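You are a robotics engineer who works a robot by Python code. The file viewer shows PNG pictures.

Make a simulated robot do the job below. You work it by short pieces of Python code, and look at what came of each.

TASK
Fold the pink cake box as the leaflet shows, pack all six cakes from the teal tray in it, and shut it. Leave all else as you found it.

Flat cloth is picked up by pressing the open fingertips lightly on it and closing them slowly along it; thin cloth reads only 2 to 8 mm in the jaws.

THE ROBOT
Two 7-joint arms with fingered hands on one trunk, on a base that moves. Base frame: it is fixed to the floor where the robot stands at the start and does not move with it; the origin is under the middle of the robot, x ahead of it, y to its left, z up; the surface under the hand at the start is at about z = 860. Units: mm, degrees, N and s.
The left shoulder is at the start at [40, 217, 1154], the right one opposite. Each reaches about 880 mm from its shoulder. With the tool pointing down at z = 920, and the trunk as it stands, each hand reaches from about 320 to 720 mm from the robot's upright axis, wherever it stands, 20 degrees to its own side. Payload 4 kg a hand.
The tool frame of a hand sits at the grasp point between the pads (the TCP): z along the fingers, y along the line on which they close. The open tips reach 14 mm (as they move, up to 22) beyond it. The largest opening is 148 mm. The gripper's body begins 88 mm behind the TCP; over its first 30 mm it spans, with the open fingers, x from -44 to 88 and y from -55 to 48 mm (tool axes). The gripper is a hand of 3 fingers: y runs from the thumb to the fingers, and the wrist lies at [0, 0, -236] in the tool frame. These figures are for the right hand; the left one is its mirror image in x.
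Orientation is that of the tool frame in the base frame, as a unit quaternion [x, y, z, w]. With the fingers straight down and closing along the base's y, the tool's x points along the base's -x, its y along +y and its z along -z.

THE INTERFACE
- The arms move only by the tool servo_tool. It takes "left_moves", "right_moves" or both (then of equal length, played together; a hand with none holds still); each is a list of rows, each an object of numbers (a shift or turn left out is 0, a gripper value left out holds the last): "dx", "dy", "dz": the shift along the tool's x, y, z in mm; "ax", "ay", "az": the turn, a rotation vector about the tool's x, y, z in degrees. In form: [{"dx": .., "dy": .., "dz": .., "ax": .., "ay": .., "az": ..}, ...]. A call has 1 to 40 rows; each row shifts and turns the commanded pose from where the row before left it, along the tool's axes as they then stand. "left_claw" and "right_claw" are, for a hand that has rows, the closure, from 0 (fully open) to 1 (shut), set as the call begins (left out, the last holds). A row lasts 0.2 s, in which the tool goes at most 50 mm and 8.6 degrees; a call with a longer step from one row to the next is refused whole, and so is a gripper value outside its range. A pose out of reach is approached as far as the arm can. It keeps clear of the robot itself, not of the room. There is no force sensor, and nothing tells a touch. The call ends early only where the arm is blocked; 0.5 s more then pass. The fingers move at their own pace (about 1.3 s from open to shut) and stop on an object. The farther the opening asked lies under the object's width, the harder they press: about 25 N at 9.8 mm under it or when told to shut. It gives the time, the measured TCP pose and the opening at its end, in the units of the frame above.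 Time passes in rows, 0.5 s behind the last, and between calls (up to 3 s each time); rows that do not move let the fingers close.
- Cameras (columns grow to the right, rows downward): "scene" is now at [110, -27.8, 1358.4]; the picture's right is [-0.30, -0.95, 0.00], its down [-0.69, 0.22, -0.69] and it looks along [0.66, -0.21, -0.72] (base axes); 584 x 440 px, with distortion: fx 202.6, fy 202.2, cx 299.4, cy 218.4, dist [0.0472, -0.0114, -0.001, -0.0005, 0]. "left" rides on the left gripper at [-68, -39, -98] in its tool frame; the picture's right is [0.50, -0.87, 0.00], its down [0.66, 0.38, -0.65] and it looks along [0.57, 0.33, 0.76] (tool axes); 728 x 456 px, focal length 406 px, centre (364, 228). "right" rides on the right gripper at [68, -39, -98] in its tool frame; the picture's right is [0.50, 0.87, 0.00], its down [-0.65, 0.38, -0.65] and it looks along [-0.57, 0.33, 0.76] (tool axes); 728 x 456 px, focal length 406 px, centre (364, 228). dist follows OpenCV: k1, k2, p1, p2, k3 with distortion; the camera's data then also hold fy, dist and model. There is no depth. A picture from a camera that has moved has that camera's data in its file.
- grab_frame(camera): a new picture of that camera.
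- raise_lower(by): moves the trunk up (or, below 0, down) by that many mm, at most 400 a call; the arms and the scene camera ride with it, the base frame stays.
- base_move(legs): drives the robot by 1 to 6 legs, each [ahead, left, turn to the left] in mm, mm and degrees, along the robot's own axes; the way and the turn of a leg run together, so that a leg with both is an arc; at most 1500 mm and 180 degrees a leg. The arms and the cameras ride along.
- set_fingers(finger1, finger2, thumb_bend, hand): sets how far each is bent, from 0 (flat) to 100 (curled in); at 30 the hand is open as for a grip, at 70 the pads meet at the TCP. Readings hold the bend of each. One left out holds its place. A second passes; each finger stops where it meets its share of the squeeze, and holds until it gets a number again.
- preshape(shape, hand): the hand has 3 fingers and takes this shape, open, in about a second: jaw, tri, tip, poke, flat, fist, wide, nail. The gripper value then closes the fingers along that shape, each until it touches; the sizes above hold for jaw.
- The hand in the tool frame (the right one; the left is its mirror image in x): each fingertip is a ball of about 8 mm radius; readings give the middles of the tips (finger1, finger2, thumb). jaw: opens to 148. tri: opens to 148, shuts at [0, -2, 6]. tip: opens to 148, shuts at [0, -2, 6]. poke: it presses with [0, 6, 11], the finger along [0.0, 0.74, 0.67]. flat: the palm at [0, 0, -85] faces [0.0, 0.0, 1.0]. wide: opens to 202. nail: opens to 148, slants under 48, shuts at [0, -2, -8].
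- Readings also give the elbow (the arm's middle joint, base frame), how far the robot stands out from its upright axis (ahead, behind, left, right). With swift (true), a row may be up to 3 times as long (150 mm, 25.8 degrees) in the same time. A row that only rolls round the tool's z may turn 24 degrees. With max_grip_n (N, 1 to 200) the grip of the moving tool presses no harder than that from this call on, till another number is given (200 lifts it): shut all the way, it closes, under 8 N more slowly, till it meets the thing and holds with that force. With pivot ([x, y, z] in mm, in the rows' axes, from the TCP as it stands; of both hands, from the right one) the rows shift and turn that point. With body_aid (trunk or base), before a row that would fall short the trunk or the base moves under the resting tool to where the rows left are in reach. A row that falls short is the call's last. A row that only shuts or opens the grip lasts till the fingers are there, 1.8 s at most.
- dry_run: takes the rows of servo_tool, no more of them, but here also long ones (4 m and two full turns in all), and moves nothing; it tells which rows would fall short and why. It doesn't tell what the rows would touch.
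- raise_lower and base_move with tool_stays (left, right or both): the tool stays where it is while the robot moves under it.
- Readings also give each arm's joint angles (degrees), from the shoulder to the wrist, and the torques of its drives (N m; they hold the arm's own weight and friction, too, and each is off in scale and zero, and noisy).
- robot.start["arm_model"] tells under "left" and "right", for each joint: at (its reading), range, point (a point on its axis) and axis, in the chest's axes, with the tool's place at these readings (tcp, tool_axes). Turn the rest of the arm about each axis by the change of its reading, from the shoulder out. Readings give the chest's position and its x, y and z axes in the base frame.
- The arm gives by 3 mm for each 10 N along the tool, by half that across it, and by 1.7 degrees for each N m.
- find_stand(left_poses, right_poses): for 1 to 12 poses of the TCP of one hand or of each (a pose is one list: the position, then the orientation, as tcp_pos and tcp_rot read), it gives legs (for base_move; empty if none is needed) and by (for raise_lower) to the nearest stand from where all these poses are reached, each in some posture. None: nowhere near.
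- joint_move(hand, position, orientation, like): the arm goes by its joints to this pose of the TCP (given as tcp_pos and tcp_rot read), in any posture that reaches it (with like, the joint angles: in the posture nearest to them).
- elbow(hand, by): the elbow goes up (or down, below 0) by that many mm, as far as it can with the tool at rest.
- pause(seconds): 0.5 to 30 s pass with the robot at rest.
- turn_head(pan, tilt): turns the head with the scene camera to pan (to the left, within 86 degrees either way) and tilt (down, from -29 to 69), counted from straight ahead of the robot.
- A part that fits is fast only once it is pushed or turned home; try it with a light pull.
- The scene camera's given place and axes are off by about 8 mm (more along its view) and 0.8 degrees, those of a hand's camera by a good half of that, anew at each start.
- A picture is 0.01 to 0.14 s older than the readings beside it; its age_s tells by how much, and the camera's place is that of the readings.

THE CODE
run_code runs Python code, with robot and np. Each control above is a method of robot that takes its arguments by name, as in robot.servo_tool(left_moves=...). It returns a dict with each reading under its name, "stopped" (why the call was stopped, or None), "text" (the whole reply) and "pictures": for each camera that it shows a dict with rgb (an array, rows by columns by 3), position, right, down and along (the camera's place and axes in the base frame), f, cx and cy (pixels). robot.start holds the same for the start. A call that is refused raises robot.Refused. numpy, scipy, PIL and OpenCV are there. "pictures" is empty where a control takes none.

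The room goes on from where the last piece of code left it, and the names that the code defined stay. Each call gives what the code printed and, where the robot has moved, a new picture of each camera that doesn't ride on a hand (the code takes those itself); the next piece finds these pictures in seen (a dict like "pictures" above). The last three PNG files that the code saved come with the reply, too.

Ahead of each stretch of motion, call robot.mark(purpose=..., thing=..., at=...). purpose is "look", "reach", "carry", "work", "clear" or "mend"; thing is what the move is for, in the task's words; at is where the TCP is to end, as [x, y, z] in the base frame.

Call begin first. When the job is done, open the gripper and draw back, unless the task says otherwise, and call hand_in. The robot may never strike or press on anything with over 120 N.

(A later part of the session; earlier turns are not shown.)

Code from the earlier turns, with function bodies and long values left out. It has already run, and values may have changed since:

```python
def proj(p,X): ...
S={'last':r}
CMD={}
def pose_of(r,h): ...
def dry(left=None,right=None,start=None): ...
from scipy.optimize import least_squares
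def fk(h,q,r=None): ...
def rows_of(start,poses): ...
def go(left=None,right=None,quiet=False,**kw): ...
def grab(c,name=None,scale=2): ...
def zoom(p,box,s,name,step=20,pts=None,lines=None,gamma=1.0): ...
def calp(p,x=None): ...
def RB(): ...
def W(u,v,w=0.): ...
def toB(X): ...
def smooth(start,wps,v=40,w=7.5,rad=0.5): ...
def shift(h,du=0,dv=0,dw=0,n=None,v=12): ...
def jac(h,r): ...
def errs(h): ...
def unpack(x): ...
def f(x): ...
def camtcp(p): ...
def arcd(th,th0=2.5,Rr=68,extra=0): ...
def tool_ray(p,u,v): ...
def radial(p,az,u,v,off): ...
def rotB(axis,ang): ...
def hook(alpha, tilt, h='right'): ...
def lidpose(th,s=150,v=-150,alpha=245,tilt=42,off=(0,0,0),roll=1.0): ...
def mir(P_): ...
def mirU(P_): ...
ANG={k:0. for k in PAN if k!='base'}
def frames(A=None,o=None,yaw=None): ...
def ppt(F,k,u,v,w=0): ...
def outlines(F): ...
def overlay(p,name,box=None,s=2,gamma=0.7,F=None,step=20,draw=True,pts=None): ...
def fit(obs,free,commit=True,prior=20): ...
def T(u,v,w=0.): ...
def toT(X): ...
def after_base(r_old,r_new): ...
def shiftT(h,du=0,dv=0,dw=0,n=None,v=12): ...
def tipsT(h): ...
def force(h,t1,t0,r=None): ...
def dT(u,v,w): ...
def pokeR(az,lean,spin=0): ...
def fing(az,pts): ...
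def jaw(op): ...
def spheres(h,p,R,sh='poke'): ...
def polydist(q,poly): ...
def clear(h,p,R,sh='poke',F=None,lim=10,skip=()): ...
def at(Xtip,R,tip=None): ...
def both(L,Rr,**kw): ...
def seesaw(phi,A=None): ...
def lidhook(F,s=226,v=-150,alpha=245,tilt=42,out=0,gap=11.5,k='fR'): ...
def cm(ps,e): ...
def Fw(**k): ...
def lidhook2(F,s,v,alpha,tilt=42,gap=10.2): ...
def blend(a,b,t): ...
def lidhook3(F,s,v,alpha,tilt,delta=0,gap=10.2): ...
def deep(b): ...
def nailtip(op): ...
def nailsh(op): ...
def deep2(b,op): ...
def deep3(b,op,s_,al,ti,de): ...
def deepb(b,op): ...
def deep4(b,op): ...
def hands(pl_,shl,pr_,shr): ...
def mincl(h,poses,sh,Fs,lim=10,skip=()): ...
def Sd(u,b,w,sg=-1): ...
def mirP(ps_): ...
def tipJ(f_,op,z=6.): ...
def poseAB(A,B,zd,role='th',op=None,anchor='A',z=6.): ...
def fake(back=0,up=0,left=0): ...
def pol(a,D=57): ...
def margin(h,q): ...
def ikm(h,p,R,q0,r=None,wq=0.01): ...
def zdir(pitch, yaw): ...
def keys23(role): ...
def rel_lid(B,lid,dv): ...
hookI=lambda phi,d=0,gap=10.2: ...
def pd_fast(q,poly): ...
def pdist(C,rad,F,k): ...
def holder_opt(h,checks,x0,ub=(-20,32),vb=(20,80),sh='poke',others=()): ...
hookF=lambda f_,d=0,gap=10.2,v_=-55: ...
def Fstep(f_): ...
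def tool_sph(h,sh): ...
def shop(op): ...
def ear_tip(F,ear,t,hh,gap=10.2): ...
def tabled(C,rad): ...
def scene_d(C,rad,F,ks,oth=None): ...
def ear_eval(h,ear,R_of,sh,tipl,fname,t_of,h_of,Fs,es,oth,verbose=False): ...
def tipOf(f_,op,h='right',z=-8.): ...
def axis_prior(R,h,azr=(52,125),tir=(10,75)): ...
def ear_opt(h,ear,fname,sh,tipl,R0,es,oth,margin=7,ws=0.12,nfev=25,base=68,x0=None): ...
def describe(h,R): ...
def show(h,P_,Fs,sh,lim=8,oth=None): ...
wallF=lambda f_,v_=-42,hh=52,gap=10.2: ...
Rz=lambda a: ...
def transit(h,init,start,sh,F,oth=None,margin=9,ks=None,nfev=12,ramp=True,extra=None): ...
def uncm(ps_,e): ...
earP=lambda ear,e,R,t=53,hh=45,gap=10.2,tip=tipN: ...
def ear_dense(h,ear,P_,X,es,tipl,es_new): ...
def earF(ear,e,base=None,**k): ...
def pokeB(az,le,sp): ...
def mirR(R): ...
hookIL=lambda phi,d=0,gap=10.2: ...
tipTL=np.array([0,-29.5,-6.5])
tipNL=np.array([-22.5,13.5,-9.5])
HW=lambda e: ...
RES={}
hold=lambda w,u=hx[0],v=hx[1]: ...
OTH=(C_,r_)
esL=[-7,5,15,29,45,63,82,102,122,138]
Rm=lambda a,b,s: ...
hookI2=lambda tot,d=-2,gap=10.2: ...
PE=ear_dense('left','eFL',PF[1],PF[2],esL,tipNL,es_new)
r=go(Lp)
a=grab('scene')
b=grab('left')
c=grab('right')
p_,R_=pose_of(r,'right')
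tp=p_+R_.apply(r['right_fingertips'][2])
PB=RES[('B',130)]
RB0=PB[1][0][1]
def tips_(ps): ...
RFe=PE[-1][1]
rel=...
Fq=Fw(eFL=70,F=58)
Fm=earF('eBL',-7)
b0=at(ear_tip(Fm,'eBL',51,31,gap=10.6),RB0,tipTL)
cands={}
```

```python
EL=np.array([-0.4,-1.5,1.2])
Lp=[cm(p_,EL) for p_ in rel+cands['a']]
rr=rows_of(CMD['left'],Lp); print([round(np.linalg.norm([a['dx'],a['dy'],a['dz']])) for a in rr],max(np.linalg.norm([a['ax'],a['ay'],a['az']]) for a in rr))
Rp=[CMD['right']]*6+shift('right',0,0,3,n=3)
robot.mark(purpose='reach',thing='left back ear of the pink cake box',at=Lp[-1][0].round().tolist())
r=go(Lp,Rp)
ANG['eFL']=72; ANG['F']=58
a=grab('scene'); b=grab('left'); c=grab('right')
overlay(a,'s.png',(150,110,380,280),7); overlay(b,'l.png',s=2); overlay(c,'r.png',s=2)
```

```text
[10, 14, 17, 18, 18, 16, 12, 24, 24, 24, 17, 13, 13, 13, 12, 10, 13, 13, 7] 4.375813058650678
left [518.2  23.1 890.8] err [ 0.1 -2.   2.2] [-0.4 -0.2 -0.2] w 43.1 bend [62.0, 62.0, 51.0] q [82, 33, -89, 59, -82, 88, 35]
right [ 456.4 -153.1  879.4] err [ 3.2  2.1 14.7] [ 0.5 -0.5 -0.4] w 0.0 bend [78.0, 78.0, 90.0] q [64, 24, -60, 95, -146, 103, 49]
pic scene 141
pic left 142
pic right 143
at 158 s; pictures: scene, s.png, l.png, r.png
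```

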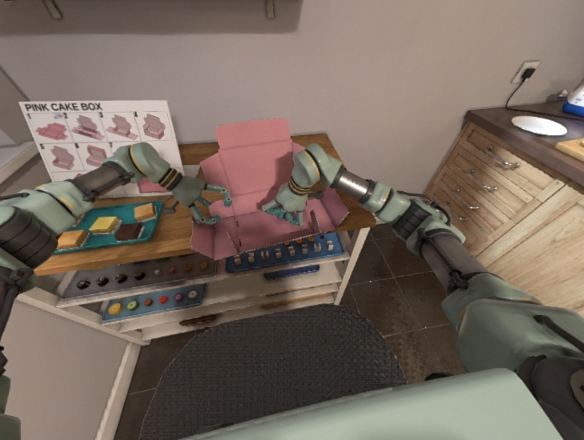

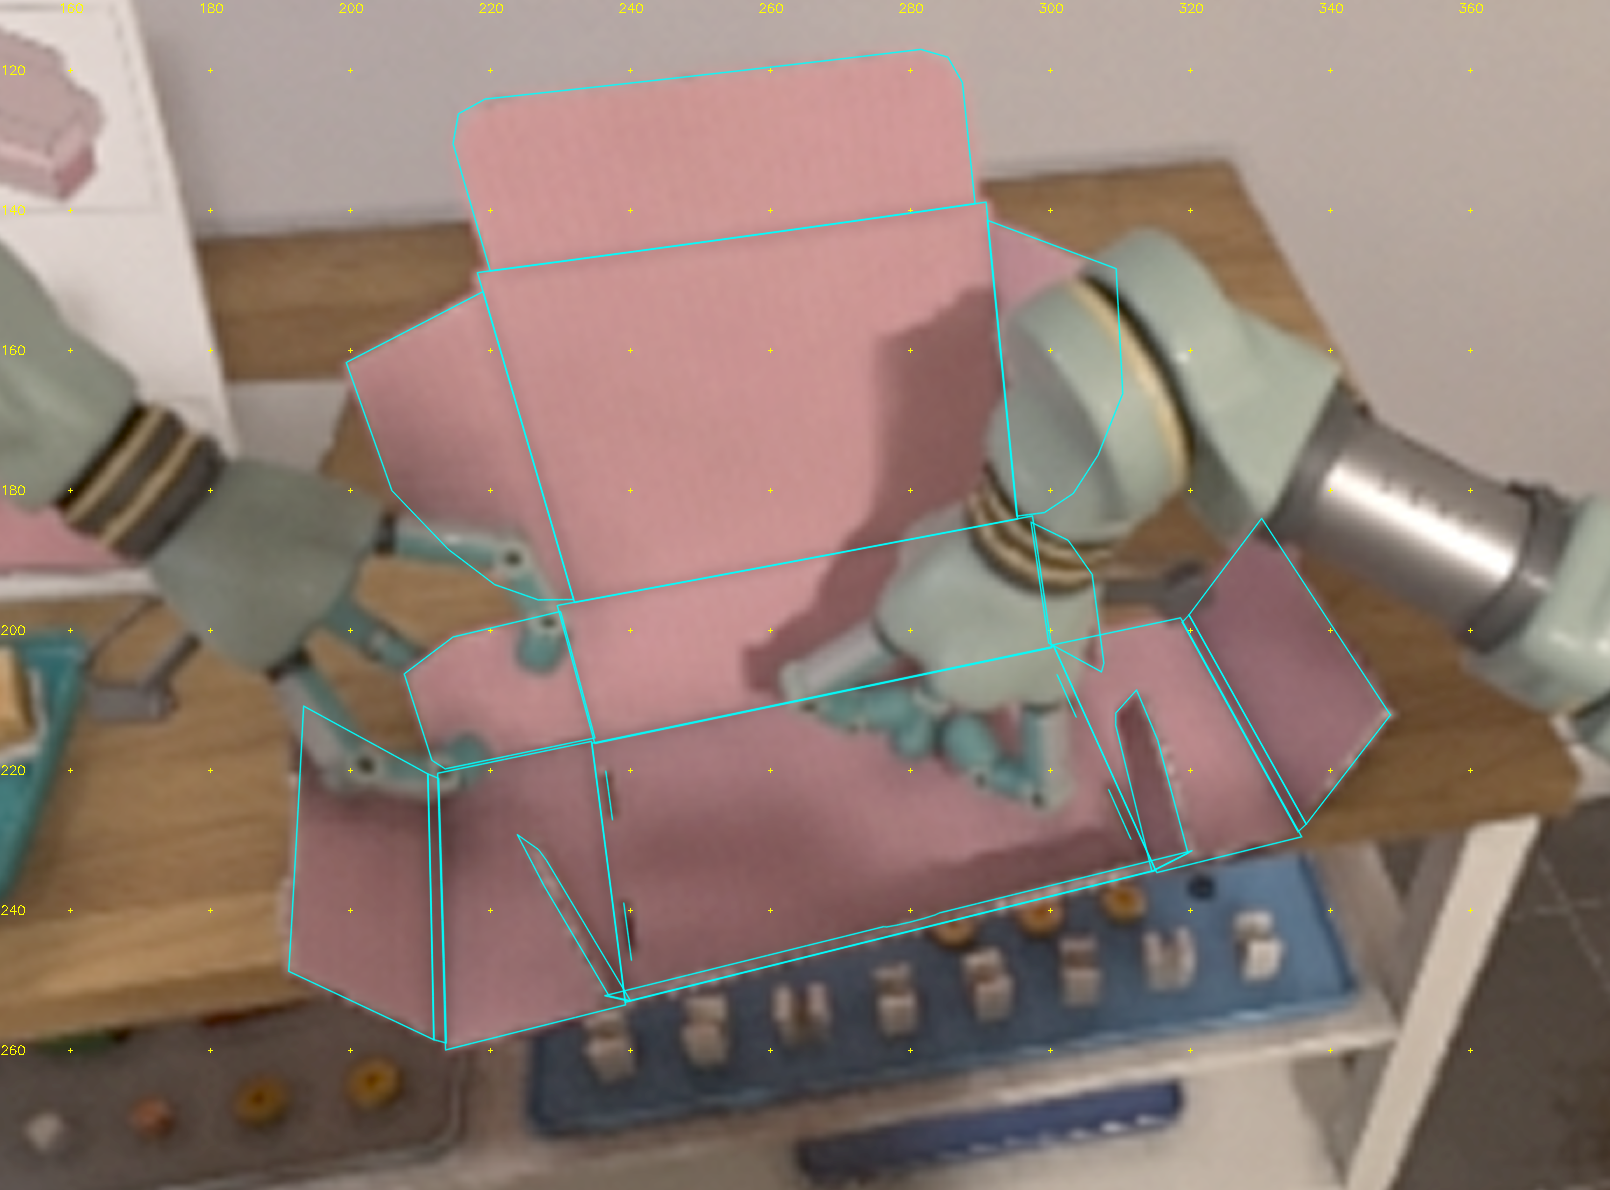

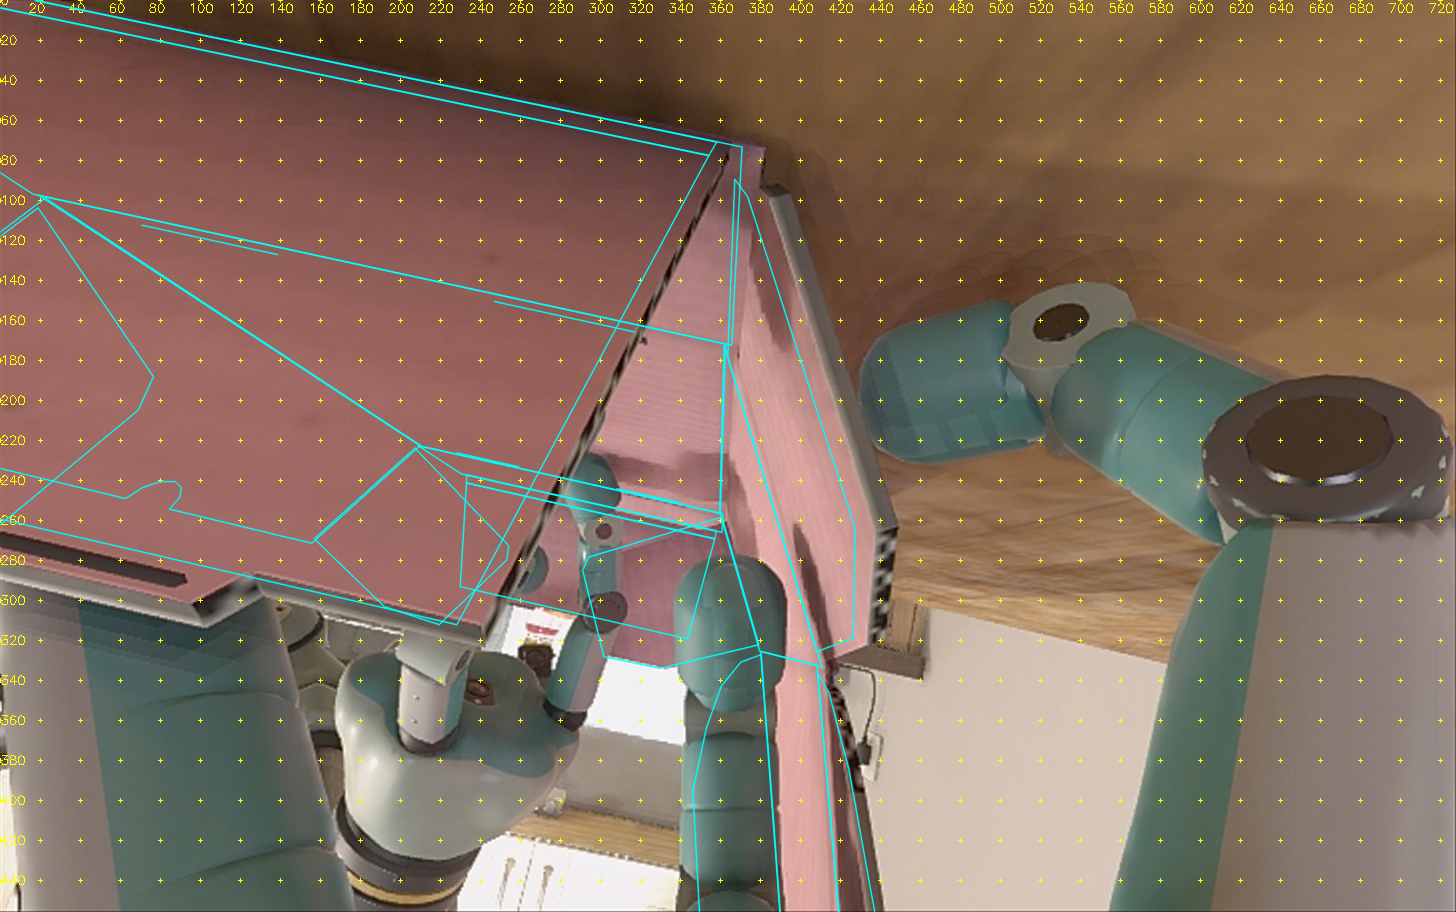

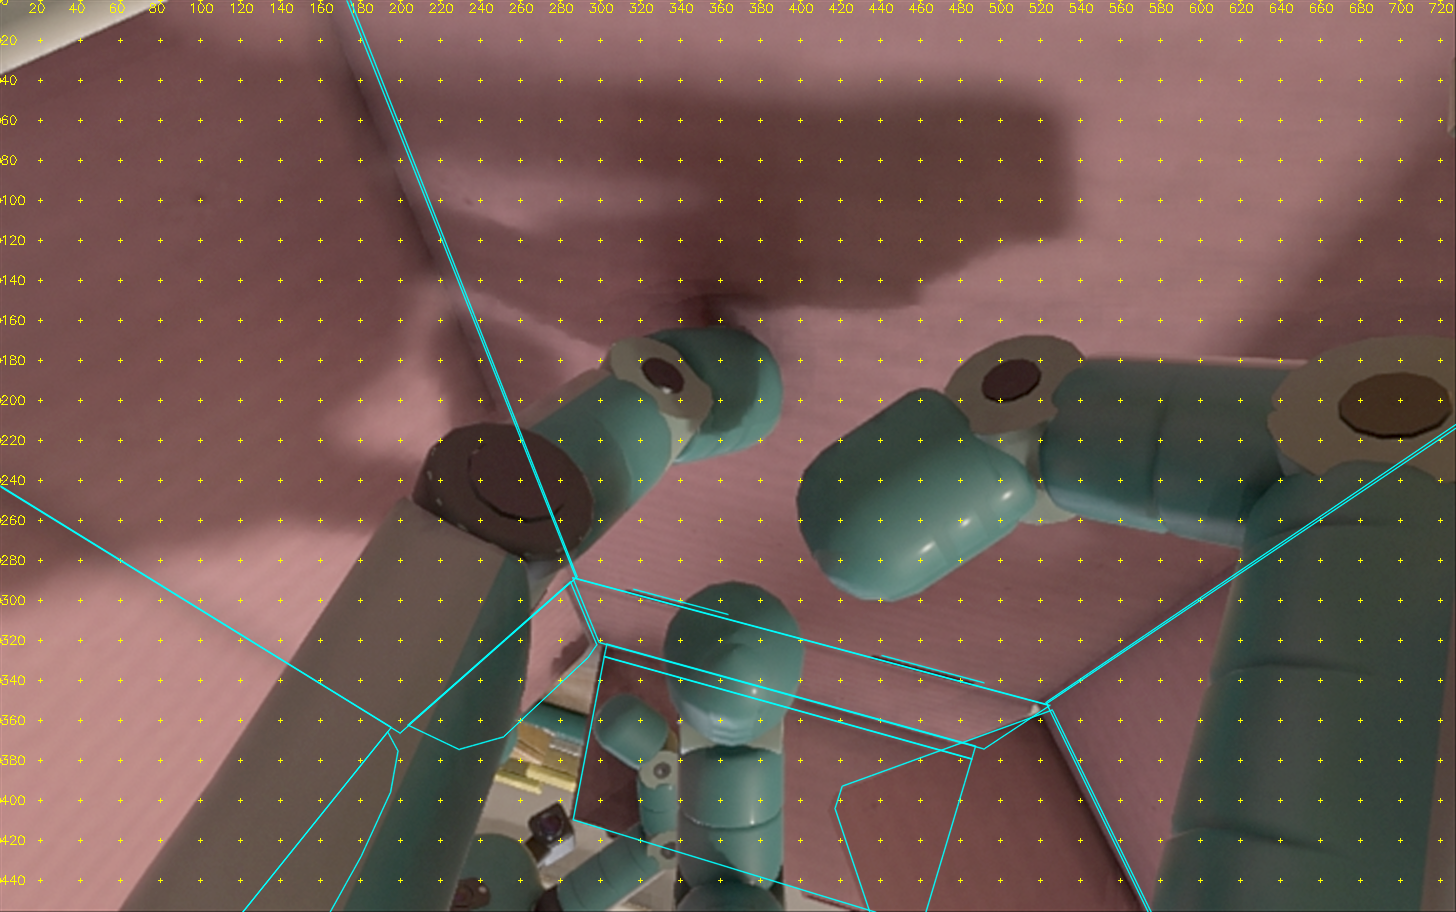

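```python
es_new=[-2,5,13,22,32,43,54,66,78,90,102,113,123,131,136,138]
PE=ear_dense('left','eBL',PB[1],PB[2],esL,tipTL,es_new)
PE=[(p_+RB().apply([1.5,0,0]),R_) for p_,R_ in PE]
print(mincl('left',PE,'nailL',[earF('eBL',e) for e in es_new],lim=9))
Lp=[cm(p_,EL) for p_ in PE]
robot.mark(purpose='work',thing='left back ear of the pink cake box',at=Lp[-1][0].round().tolist())
r=go(Lp)
a=grab('scene'); b=grab('left'); c=grab('right')
Fx=earF('eBL',138)
overlay(a,'s.png',(150,110,380,280),7,F=Fx); overlay(b,'l.png',s=2,F=Fx); overlay(c,'r.png',s=2,F=Fx)
```

```text
{'eBL:th0': -1.0, 'iL:f11': 8.7, 'iL:f12': 8.5, 'fL:f22': 8.9, 'fL:palm': 9.0, 'eFL:f10': 8.3, 'eFL:f11': 8.3, 'eBL:th1': -1.0}
left [471.3 -60.7 920.6] err [-0.8 -1.2  1.4] [-0.3  0.1  0.1] w 42.8 bend [62.0, 62.0, 51.0] q [84, 32, -88, 78, -84, 76, 63]
right [ 456.8 -153.1  878.9] err [ 3.6  2.1 14.2] [ 0.5 -0.6 -0.5] w 0.0 bend [78.0, 78.0, 89.0] q [64, 24, -60, 95, -146, 103, 49]
pic scene 144
pic left 145
pic right 146
at 162 s; pictures: scene, s.png, l.png, r.png
```

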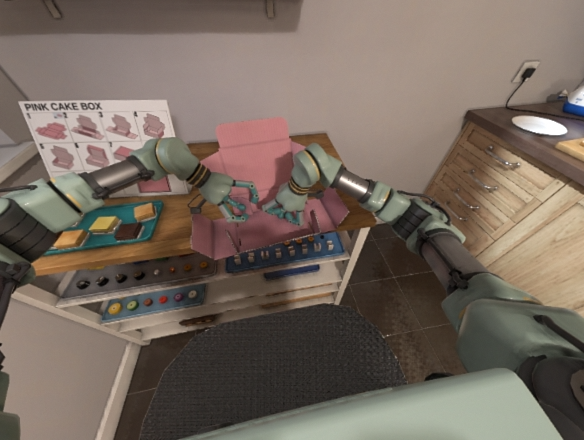

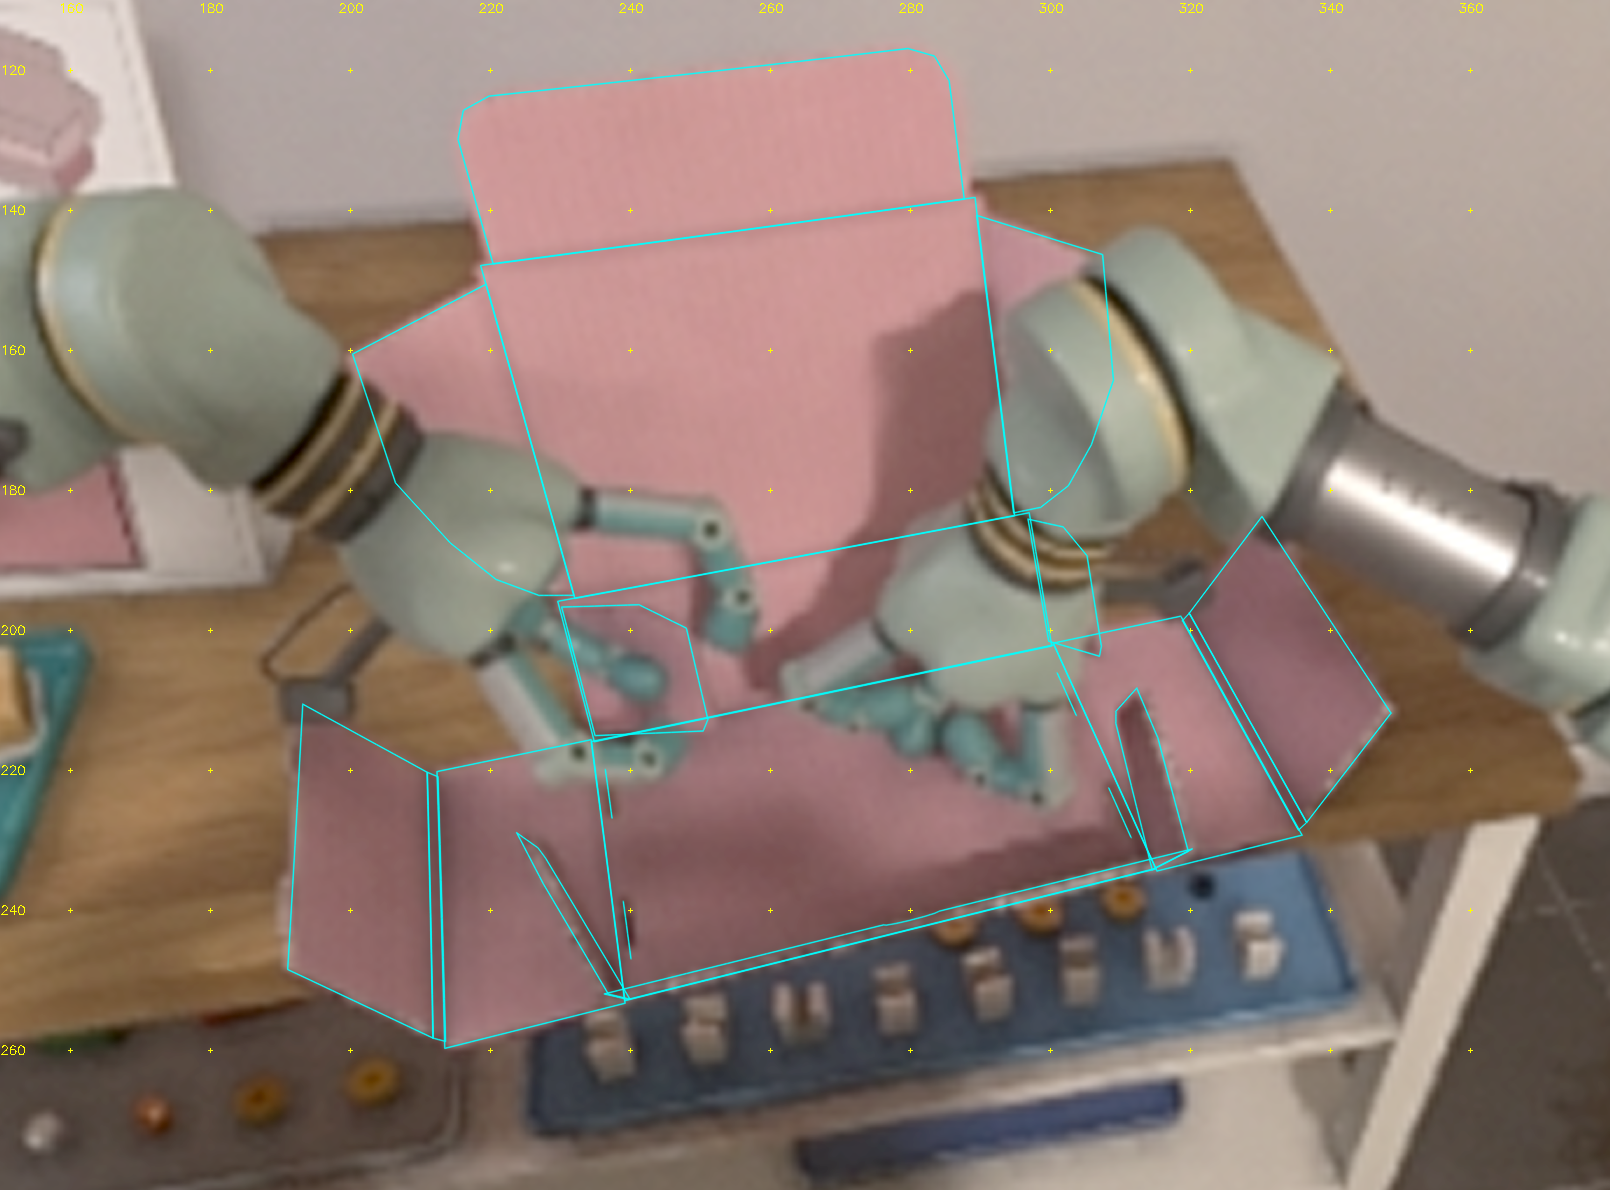

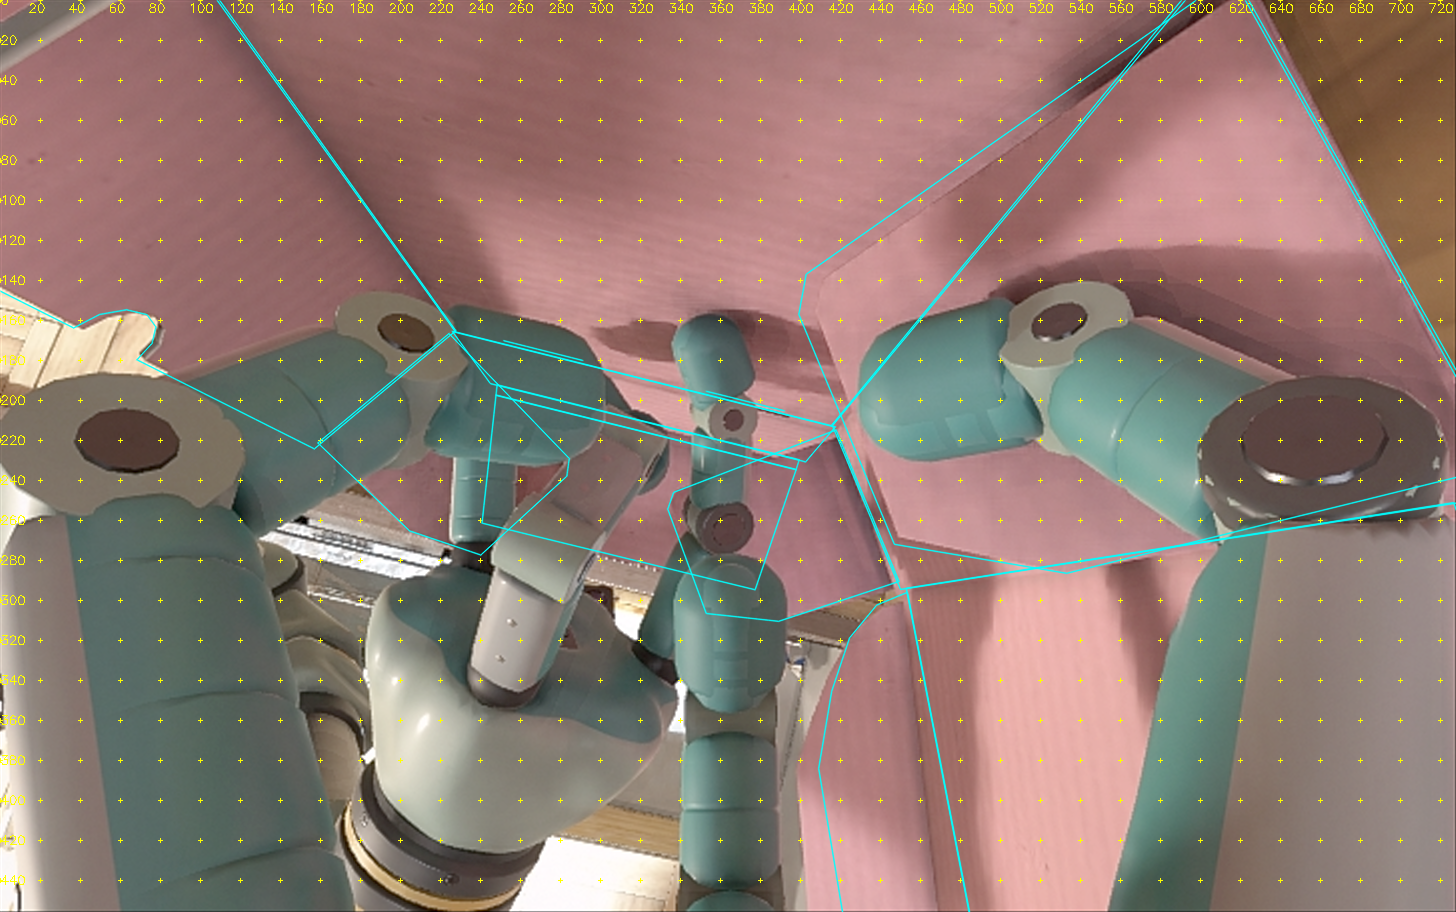

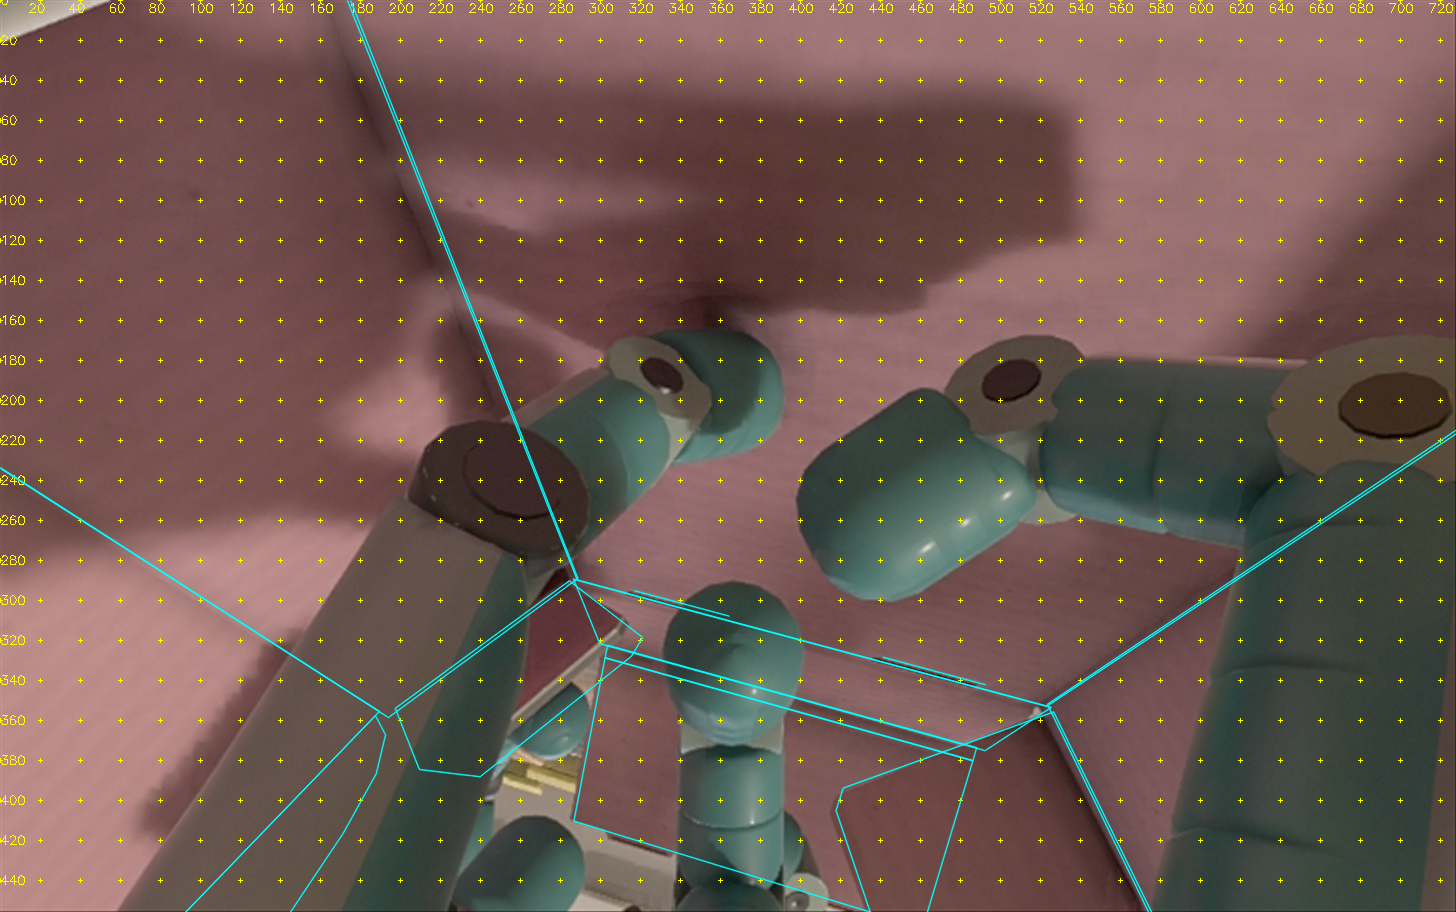

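```python
TIP={'left':{'th':np.array([0,-30,-8.]),'f1':np.array([-26,14.5,-8.]),'f2':np.array([26,14.5,-8.])},'right':{'th':np.array([0,-30,-8.]),'f1':np.array([26,14.5,-8.]),'f2':np.array([-26,14.5,-8.])}}
ANG['eBL']=70
def sideF(sig,phi,s='L',**k):
    s1=min(51+(phi-61)*0.7,92) if phi>=61 else phi*51/61; s1=s1 if phi<170 else 90+(180-phi)*0.2
    th=np.interp(sig+phi,[130,151,180,200],[0,0.3,0.85,1]); A={'o'+s:sig,'s'+s:s1,'i'+s:phi-s1}
    for wl in 'FB':
        A[wl]=ANG[wl]+(max(85,ANG[wl])-ANG[wl])*th; e0=ANG['e'+wl+s]
        A['e'+wl+s]=max(e0,np.interp(sig,[45,65,80,90],[68,80,92,98])) if phi<110 else 90
    A.update(k); return Fw(**A)
def tipsS(h,ps,sg): 
    return {k:(lambda q:[round(q[0]),round(sg*q[1]-116),round(q[2])])(toB(ps[0]+ps[1].apply(t_))) for k,t_ in TIP[h].items()}
KEY=[(0,-48,60,-55,85,135),(15,-48,60,-55,85,135),(30,-44,60,-57,85,132),(45,-25,60,-65,84,125),(60,0,60,-78,76,120),(75,6,60,-88,62,120),(90,6,60,-90,46,120)]
q=np.array(S['last']['left_joint angles'])
for sig,uA,hA,az,ti,sp in KEY:
    F=sideF(sig,61); ps=at(ppt(F,'oL',uA,116+hA,-10.7),pokeB(az,ti,sp),TIP['left']['th']); q,e=ikm('left',*ps,q)
    print(sig,tipsS('left',ps,1),clear('left',*ps,'nail46',F=F,lim=8),q.round(),round(e,1),fk('left',q)[2][3].round())
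```

```text
0 {'th': [-48, 60, -11], 'f1': [-88, 30, 2], 'f2': [-56, 49, 39]} {'oL:th0': 0.5, 'oL:f10': 2.3, 'sL:th0': 5.1, 'iL:f22': 5.7} [ 20.  59. -57. 120. -76.  -9.  84.] 0.0 [ 95. 453. 959.]
15 {'th': [-48, 61, 5], 'f1': [-88, 31, 18], 'f2': [-56, 50, 55]} {'oL:th0': 0.5, 'oL:f10': 6.2, 'sL:th0': 5.1, 'iL:f21': -6.2, 'iL:f22': -6.2} [ 25.  61. -62. 122. -67. -12.  79.] 0.0 [106. 459. 977.]
30 {'th': [-44, 57, 21], 'f1': [-86, 29, 31], 'f2': [-55, 45, 70]} {'oL:th0': 0.5, 'oL:f10': 6.9, 'sL:th0': 5.1, 'iL:f20': -1.3, 'iL:f21': -8.1, 'iL:f22': 7.6} [ 29.  62. -63. 123. -67. -10.  77.] 0.0 [114. 461. 987.]
45 {'th': [-25, 50, 35], 'f1': [-71, 28, 39], 'f2': [-42, 36, 81]} {'eFL:f20': 6.1, 'oL:th0': 0.5, 'oL:f10': -1.9, 'oL:f11': 5.1, 'sL:th0': 5.1, 'iL:f20': -8.7, 'iL:f21': -2.6} [ 23.  57. -46. 117. -63.  14.  55.] 0.0 [111. 445. 959.]
60 {'th': [0, 39, 46], 'f1': [-50, 28, 46], 'f2': [-23, 23, 90]} {'oL:th0': 0.5, 'oL:f10': -8.9, 'oL:f11': 1.0, 'sL:th0': 5.1, 'sL:f10': 6.4, 'iL:f20': -5.8} [ 38.  55. -51. 106. -67.  39.  46.] 0.0 [162. 429. 983.]
75 {'th': [6, 25, 55], 'f1': [-46, 24, 55], 'f2': [-19, 4, 94]} {'oL:th0': 0.5, 'oL:f10': -1.3, 'sL:th0': 5.1, 'sL:f10': 4.3, 'iL:f20': -1.2} [ 56.  52. -62. 102. -79.  56.  51.] 0.0 [ 214.  409. 1026.]
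90 {'th': [6, 10, 60], 'f1': [-46, 10, 59], 'f2': [-20, -21, 92]} {'oL:th0': 0.5, 'oL:f10': 0.5, 'sL:th0': 5.1, 'sL:f10': 5.1, 'iL:f20': -1.4} [ 69.  47. -71. 103. -96.  67.  65.] 0.0 [ 254.  382. 1066.]
at 162 s; pictures: none, as the robot has not moved
```

```python
def side_opt(h,keys,A='th',B='f2',margin=5,nfev=30,oth=None,sh='nail46',wdev=1.0):
    """keys: (sig,phi,uA,hA,az,tilt,spin); A rides on the outer wall's outer face"""
    s='L' if h=='left' else 'R'; sg=1 if h=='left' else -1
    nm,C0,rad=tool_sph(h,sh); n=len(keys); Fs=[sideF(k[0],k[1],s) for k in keys]; X0=np.array([k[2:] for k in keys],float)
    ks=['base','F','B','eF'+s,'eB'+s,'lid','f'+s,'o'+s,'i'+s]
    isA=np.array([x==A+'0' for x in nm]); tipB=np.array([x==B+'0' for x in nm]); third=[f for f in ('th','f1','f2') if f not in (A,B)][0]; isC=np.array([x==third+'0' for x in nm])
    def pose(i,x): return at(ppt(Fs[i],'o'+s,x[0],sg*(116+x[1]),-10.7),pokeB(*x[2:]),TIP[h][A])
    def key(i,x):
        ps=pose(i,x); C=ps[0]+ps[1].apply(C0); D=scene_d(C,rad,Fs[i],ks,oth); out=[]
        for k,d in D.items():
            m=np.full(len(d),float(margin))
            if k=='o'+s: m[isA]=0; m[isC]=np.interp(keys[i][0],[50,80],[margin,0.5])
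            if k=='i'+s: m[tipB]=np.interp(keys[i][0],[60,90],[margin,0])
            if k in('lid','f'+s): m[:]=14
            if k=='table': m[:]=7
            out.append(np.sqrt((np.maximum(m-d,0)**2).sum()*0.5+1e-9))
        out.append(max(0,-52-x[0])); out.append(max(0,x[1]-61)); out.append(max(0,x[3]-86)*0.5)
        return np.array(out)
    Wt=np.array([.10,.2,.25,.25,.2]); D2=np.diff(np.eye(n),2,axis=0); Wd=np.ones(n)*0.25*wdev; Wd[-1]=4
    def f(X):
        X=X.reshape(n,5); return np.r_[np.concatenate([key(i,X[i]) for i in range(n)]),((D2@X)*Wt*1.5).ravel(),((X-X0)*Wt*Wd[:,None]).ravel()]
    def jac(X):
        X=X.reshape(n,5); m=len(key(0,X[0])); J=np.zeros((n*m,n*5))
        for i in range(n):
            k0=key(i,X[i])
            for j in range(5):
                x=X[i].copy(); x[j]+=0.2; J[i*m:(i+1)*m,i*5+j]=(key(i,x)-k0)/0.2
        return np.vstack([J,np.kron(D2,np.diag(Wt*1.5)),np.kron(np.diag(Wd),np.diag(Wt))])
    r_=least_squares(f,X0.ravel(),jac=jac,max_nfev=nfev,x_scale=5); X=r_.x.reshape(n,5); P=[pose(i,X[i]) for i in range(n)]
    for i in range(n): print(keys[i][0],X[i].round().astype(int).tolist(),tipsS(h,P[i],sg),{k:v for k,v in clear(h,*P[i],sh,F=Fs[i],lim=5).items() if k[:2]!='s'+s})
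    print('cost',round(r_.cost,1)); return P,X,Fs
sigs=[0,10,20,30,40,50,60,70,80,90]
def mk(uA,az,ti,sp): return [(s_,61,u_,60,a_,t_,p_) for s_,u_,a_,t_,p_ in zip(sigs,uA,az,ti,sp)]
k1=mk([-52,-52,-52,-52,-48,-36,-18,-2,5,6],[-62]*4+[-64,-70,-78,-85,-89,-90],[84]*5+[84,82,72,60,47],[92,92,92,94,98,105,113,118,120,120])
SO1=side_opt('left',k1,oth=OTH)
```

```text
0 [-52, 61, -56, 86, 95] {'th': [-52, 61, -11], 'f1': [-91, 37, -33], 'f2': [-86, 36, 19]} {'oL:th0': 0.5, 'oL:th1': 4.8}
10 [-52, 61, -61, 86, 96] {'th': [-52, 62, 0], 'f1': [-94, 41, -21], 'f2': [-87, 40, 30]} {'oL:th0': 0.5}
20 [-52, 61, -67, 86, 97] {'th': [-52, 61, 11], 'f1': [-96, 43, -10], 'f2': [-89, 43, 42]} {'oL:th0': 0.5}
30 [-52, 61, -72, 86, 99] {'th': [-52, 58, 21], 'f1': [-98, 44, 2], 'f2': [-89, 43, 53]} {'oL:th0': 0.5}
40 [-52, 61, -77, 86, 101] {'th': [-52, 53, 31], 'f1': [-100, 44, 14], 'f2': [-89, 42, 65]} {'oL:th0': 0.5}
50 [-52, 61, -82, 84, 104] {'th': [-52, 47, 40], 'f1': [-101, 42, 25], 'f2': [-88, 39, 75]} {'oL:th0': 0.5}
60 [-49, 61, -87, 80, 107] {'th': [-49, 40, 47], 'f1': [-100, 39, 36], 'f2': [-84, 31, 85]} {'oL:th0': 0.5, 'iL:f20': 4.3}
70 [-36, 61, -90, 72, 112] {'th': [-36, 31, 54], 'f1': [-87, 33, 46], 'f2': [-68, 18, 92]} {'oL:th0': 0.5, 'iL:f20': 2.5}
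80 [-17, 61, -90, 61, 116] {'th': [-17, 21, 58], 'f1': [-68, 23, 54], 'f2': [-45, 0, 95]} {'oL:th0': 0.5, 'oL:f10': 3.0, 'iL:f20': 2.3}
90 [6, 60, -90, 47, 120] {'th': [6, 10, 60], 'f1': [-46, 11, 60], 'f2': [-20, -20, 93]} {'oL:th0': 0.5, 'oL:f10': 0.6, 'iL:f20': -0.2}
cost 8.0
at 162 s; pictures: none, as the robot has not moved
```

```python
k1=mk([-52,-52,-52,-52,-52,-48,-34,-14,2,6],[-60,-62,-66,-71,-76,-82,-87,-90,-90,-90],[86]*5+[86,85,80,71,58],[95,96,97,99,101,104,109,115,119,120])
SO1=side_opt('left',k1,oth=OTH,wdev=3)
def fork(h,bA,hA,al,uA=6,A='th',spin=120):
    sg=1 if h=='left' else -1
    return at(W(uA,sg*(116+bA),hA),pokeB(-90*sg,90-al,spin*sg),TIP[h][A])
def rollkey(phi,d,s='L',bA=10.7,L=44.5):
    sg=1 if s=='L' else -1; q=toB(ppt(sideF(90,phi,s),'i'+s,-20,sg*(191.5+d),-10.7)); bB=sg*q[1]-116
    al=np.degrees(np.arcsin(min(1,(bA-bB)/L))); return (bA,q[2]-L*np.cos(np.radians(al)),al)
RK=[(p_,)+rollkey(p_,d_) for p_,d_ in [(63,23),(75,24),(88,25),(101,26),(114,27),(126,29),(136,33),(144,39),(150,45)]]
for k in RK:
    ps=fork('left',*k[1:]); print(np.round(k,1),tipsS('left',ps,1),clear('left',*ps,'nail46',F=sideF(90,k[0]),lim=7),hands(ps,'nail46',hold(11),'poke'))
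```

```text
0 [-52, 61, -58, 86, 95] {'th': [-52, 61, -11], 'f1': [-92, 38, -32], 'f2': [-86, 37, 19]} {'oL:th0': 0.5, 'oL:th1': 4.7}
10 [-52, 61, -63, 86, 96] {'th': [-52, 61, 0], 'f1': [-94, 41, -21], 'f2': [-88, 40, 31]} {'oL:th0': 0.5}
20 [-52, 60, -67, 86, 97] {'th': [-52, 60, 11], 'f1': [-96, 43, -10], 'f2': [-89, 42, 42]} {'oL:th0': 0.5}
30 [-52, 60, -73, 86, 99] {'th': [-52, 57, 21], 'f1': [-98, 44, 2], 'f2': [-90, 44, 53]} {'oL:th0': 0.5}
40 [-52, 61, -79, 87, 102] {'th': [-52, 53, 31], 'f1': [-100, 44, 14], 'f2': [-89, 43, 65]} {'oL:th0': 0.5}
50 [-50, 61, -84, 87, 105] {'th': [-50, 47, 40], 'f1': [-100, 43, 26], 'f2': [-86, 41, 77]} {'oL:th0': 0.5, 'iL:f20': 4.4}
60 [-39, 61, -89, 85, 110] {'th': [-39, 40, 48], 'f1': [-90, 39, 39], 'f2': [-72, 35, 87]} {'oL:th0': 0.5, 'iL:f20': 3.5}
70 [-24, 61, -90, 79, 114] {'th': [-24, 31, 53], 'f1': [-75, 32, 48], 'f2': [-54, 23, 95]} {'oL:th0': 0.5, 'oL:f10': 3.6}
80 [-8, 61, -91, 69, 117] {'th': [-8, 21, 57], 'f1': [-60, 22, 55], 'f2': [-36, 6, 98]} {'oL:th0': 0.5, 'oL:f10': 2.3}
90 [6, 60, -90, 58, 120] {'th': [6, 10, 60], 'f1': [-45, 10, 59], 'f2': [-19, -13, 98]} {'oL:th0': 0.5, 'oL:f10': 0.6}
cost 7.1
[63.  10.7 60.5 43.9] {'th': [6, 11, 61], 'f1': [-46, 11, 60], 'f2': [-20, -20, 93]} {'oL:th0': 0.9, 'oL:f10': 0.9, 'sL:th0': 4.7, 'sL:f10': 4.7, 'iL:f20': 0.7} (63.5, 'f20', 'f21')
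[75.  10.7 62.3 54. ] {'th': [6, 11, 62], 'f1': [-46, 11, 62], 'f2': [-20, -26, 89]} {'oL:th0': 0.9, 'oL:f10': 0.9, 'sL:th0': 3.6, 'sL:f10': 3.6, 'iL:f20': 0.7} (54.0, 'f20', 'f21')
[88.  10.7 64.2 65.5] {'th': [6, 11, 64], 'f1': [-46, 11, 64], 'f2': [-20, -30, 83]} {'oL:th0': 0.9, 'oL:f10': 0.9, 'sL:th0': 2.7, 'sL:f10': 2.7, 'iL:f20': 0.7} (44.1, 'f20', 'f21')
[101.   10.7  66.8  78.4] {'th': [6, 11, 67], 'f1': [-46, 11, 67], 'f2': [-20, -33, 76]} {'oL:th0': 0.9, 'oL:f10': 0.9, 'sL:th0': 1.7, 'sL:f10': 1.7, 'iL:f20': 0.7} (35.7, 'f21', 'f21')
[114.   10.7  68.2  90. ] {'th': [6, 11, 68], 'f1': [-46, 11, 68], 'f2': [-20, -34, 68]} {'eFL:f10': 3.1, 'oL:th0': 0.9, 'oL:f10': 0.9, 'sL:th0': 1.5, 'sL:f10': 1.5, 'iL:f20': 0.5} (26.1, 'f21', 'f21')
[126.   10.7  60.7  90. ] {'th': [6, 11, 61], 'f1': [-46, 11, 61], 'f2': [-20, -34, 61]} {'eFL:f10': 2.9, 'eBL:th0': 3.9, 'oL:th0': 0.9, 'oL:f10': 0.9, 'sL:th0': 4.9, 'sL:f10': 4.9, 'iL:f20': 0.1} (23.0, 'f21', 'f21')
[136.   10.7  52.8  90. ] {'th': [6, 11, 53], 'f1': [-46, 11, 53], 'f2': [-20, -34, 53]} {'eFL:f10': 2.9, 'eBL:th0': 3.0, 'oL:th0': 0.9, 'oL:f10': 0.9, 'iL:f20': -0.6} (20.3, 'f21', 'f21')
[144.   10.7  43.9  90. ] {'th': [6, 11, 44], 'f1': [-46, 11, 44], 'f2': [-20, -34, 44]} {'eFL:f10': 2.9, 'eBL:th0': 3.0, 'oL:th0': 0.9, 'oL:f10': 0.9, 'iL:f20': -1.5} (18.9, 'f21', 'f21')
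[150.   10.7  35.6  90. ] {'th': [6, 11, 36], 'f1': [-46, 11, 36], 'f2': [-20, -34, 36]} {'eFL:f10': 2.9, 'eBL:th0': 2.9, 'oL:th0': 0.9, 'oL:f10': 0.9, 'iL:f20': -1.8} (19.5, 'f21', 'f21')
at 162 s; pictures: none, as the robot has not moved
```

```python
RBe=PE[-1][1]; R_st=SO1[0][0][1]
off=RB().apply([1.5,0,0])
rel=[at(ear_tip(Fw(eBL=e,B=60),'eBL',t_,h_,gap=g_)+off,Rm(RBe,R_st,s_),tipTL) for e,t_,h_,g_,s_ in [(134,55,31,10.2,0),(120,56,34,10.2,0.02),(104,57,39,10.2,0.06),(88,59,46,10.2,0.11),(73,63,54,10.5,0.16),(62,70,63,11,0.22)]]
Fq=Fw(eBL=70)
print([tips_(p_) for p_ in rel]); print(mincl('left',rel,'nail46',[Fw(eBL=max(e,70),B=60) for e in (134,120,104,88,73,62)],lim=12))
g0=at(W(-52,177,-17),R_st,TIP['left']['th'])
th=TIP['left']['th']
wps=[at(W(10,190,100),Rm(RBe,R_st,0.4),th),at(W(-70,205,92),Rm(RBe,R_st,0.62),th),at(W(-112,200,30),Rm(RBe,R_st,0.9),th),at(W(-100,190,-18),R_st,th),g0+(18,)]
init=smooth(rel[-1],wps,v=30,w=6.5)
TR=transit('left',init,rel[-1],'nail46',Fq,oth=None,margin=11,nfev=20)
print([tips_(p_)[2] for p_ in TR])
Lp=[cm(p_,EL) for p_ in rel+TR]
rr=rows_of(CMD['left'],Lp); print([round(np.linalg.norm([a['dx'],a['dy'],a['dz']])) for a in rr],max(np.linalg.norm([a['ax'],a['ay'],a['az']]) for a in rr))
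print(mincl('left',TR,'nail46',Fq,lim=9))
_=dry(Lp)
```

```text
[[[7.0, 80.0, 64.0], [38.0, 47.0, 83.0], [53.0, 83.0, 50.0]], [[2.0, 91.0, 70.0], [33.0, 59.0, 89.0], [48.0, 94.0, 56.0]], [[0.0, 106.0, 75.0], [31.0, 75.0, 96.0], [47.0, 110.0, 62.0]], [[2.0, 122.0, 79.0], [33.0, 92.0, 103.0], [50.0, 126.0, 69.0]], [[7.0, 138.0, 84.0], [37.0, 109.0, 109.0], [55.0, 142.0, 75.0]], [[12.0, 151.0, 89.0], [41.0, 124.0, 117.0], [60.0, 156.0, 83.0]]]
{'eBL:th0': -0.1, 'eBL:th1': 0.1, 'eFL:f11': 10.8}
rows 13 max 31 6.5 {'iL': (6.2, 'th0', 7), 'oL': (6.8, 'th0', 13)}
[[46.0, 164.0, 88.0], [21.0, 180.0, 98.0], [-7.0, 191.0, 103.0], [-37.0, 197.0, 101.0], [-67.0, 202.0, 98.0], [-87.0, 203.0, 81.0], [-103.0, 201.0, 58.0], [-114.0, 198.0, 33.0], [-110.0, 193.0, 4.0], [-99.0, 188.0, -17.0], [-80.0, 183.0, -19.0], [-62.0, 178.0, -18.0], [-52.0, 175.0, -17.0]]
[6, 14, 16, 17, 18, 16, 16, 31, 30, 31, 30, 26, 28, 28, 30, 24, 19, 19, 10] 6.473685168792704
{'oL:th0': 6.8, 'sL:th0': 7.5, 'oL:f20': 7.5}
every row is in reach
left fingertips at the last pose, as now bent (base frame): [[343.0, 30.0, 824.0], [349.0, 30.0, 875.0], [384.0, 54.0, 845.0]]
at 162 s; pictures: scene
```

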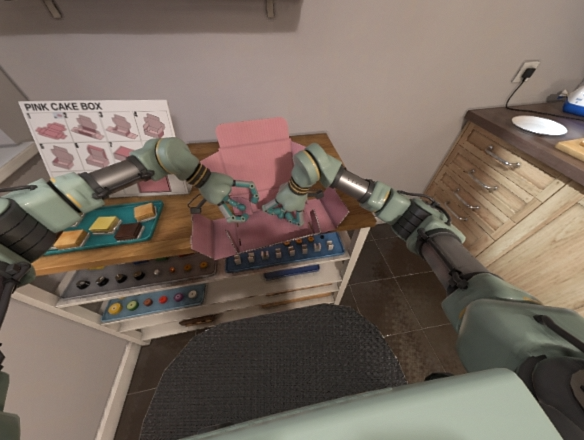

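```python
ROLL=[(60,32),(60,40),(60,48),(59.5,56),(58,64),(54,70),(48,74),(41,77),(34,80),(28,82),(24,83)]
PR=[fork('left',10.7,h_,a_,uA=u_) for (h_,a_),u_ in zip(ROLL,[12]*11)]
rr=dry([cm(p_,EL) for p_ in (rel+TR)[1::2]+SO1[0]+PR])
if 'every row' in rr['text']:
    robot.mark(purpose='reach',thing='left outer side wall of the pink cake box',at=Lp[-1][0].round().tolist())
    r=go(Lp)
    a=grab('scene'); b=grab('left'); c=grab('right')
    overlay(a,'s.png',(150,110,380,280),7); overlay(b,'l.png',s=2); overlay(c,'r.png',s=2)
```

```text
every row is in reach
left fingertips at the last pose, as now bent (base frame): [[395.0, 3.0, 886.0], [421.0, -41.0, 892.0], [447.0, 3.0, 886.0]]
left [364.4  31.8 848.8] err [ 0.6 -0.8  3. ] [-0.2 -0.  -0.1] w 43.3 bend [62.0, 62.0, 51.0] q [12, 56, -49, 116, -150, -8, 114]
right [ 456.7 -153.2  879.2] err [ 3.5  2.  14.5] [ 0.4 -0.6 -0.5] w 0.0 bend [78.0, 78.0, 90.0] q [64, 24, -60, 95, -146, 103, 49]
pic scene 147
pic left 148
pic right 149
at 167 s; pictures: scene, s.png, l.png, r.png
```

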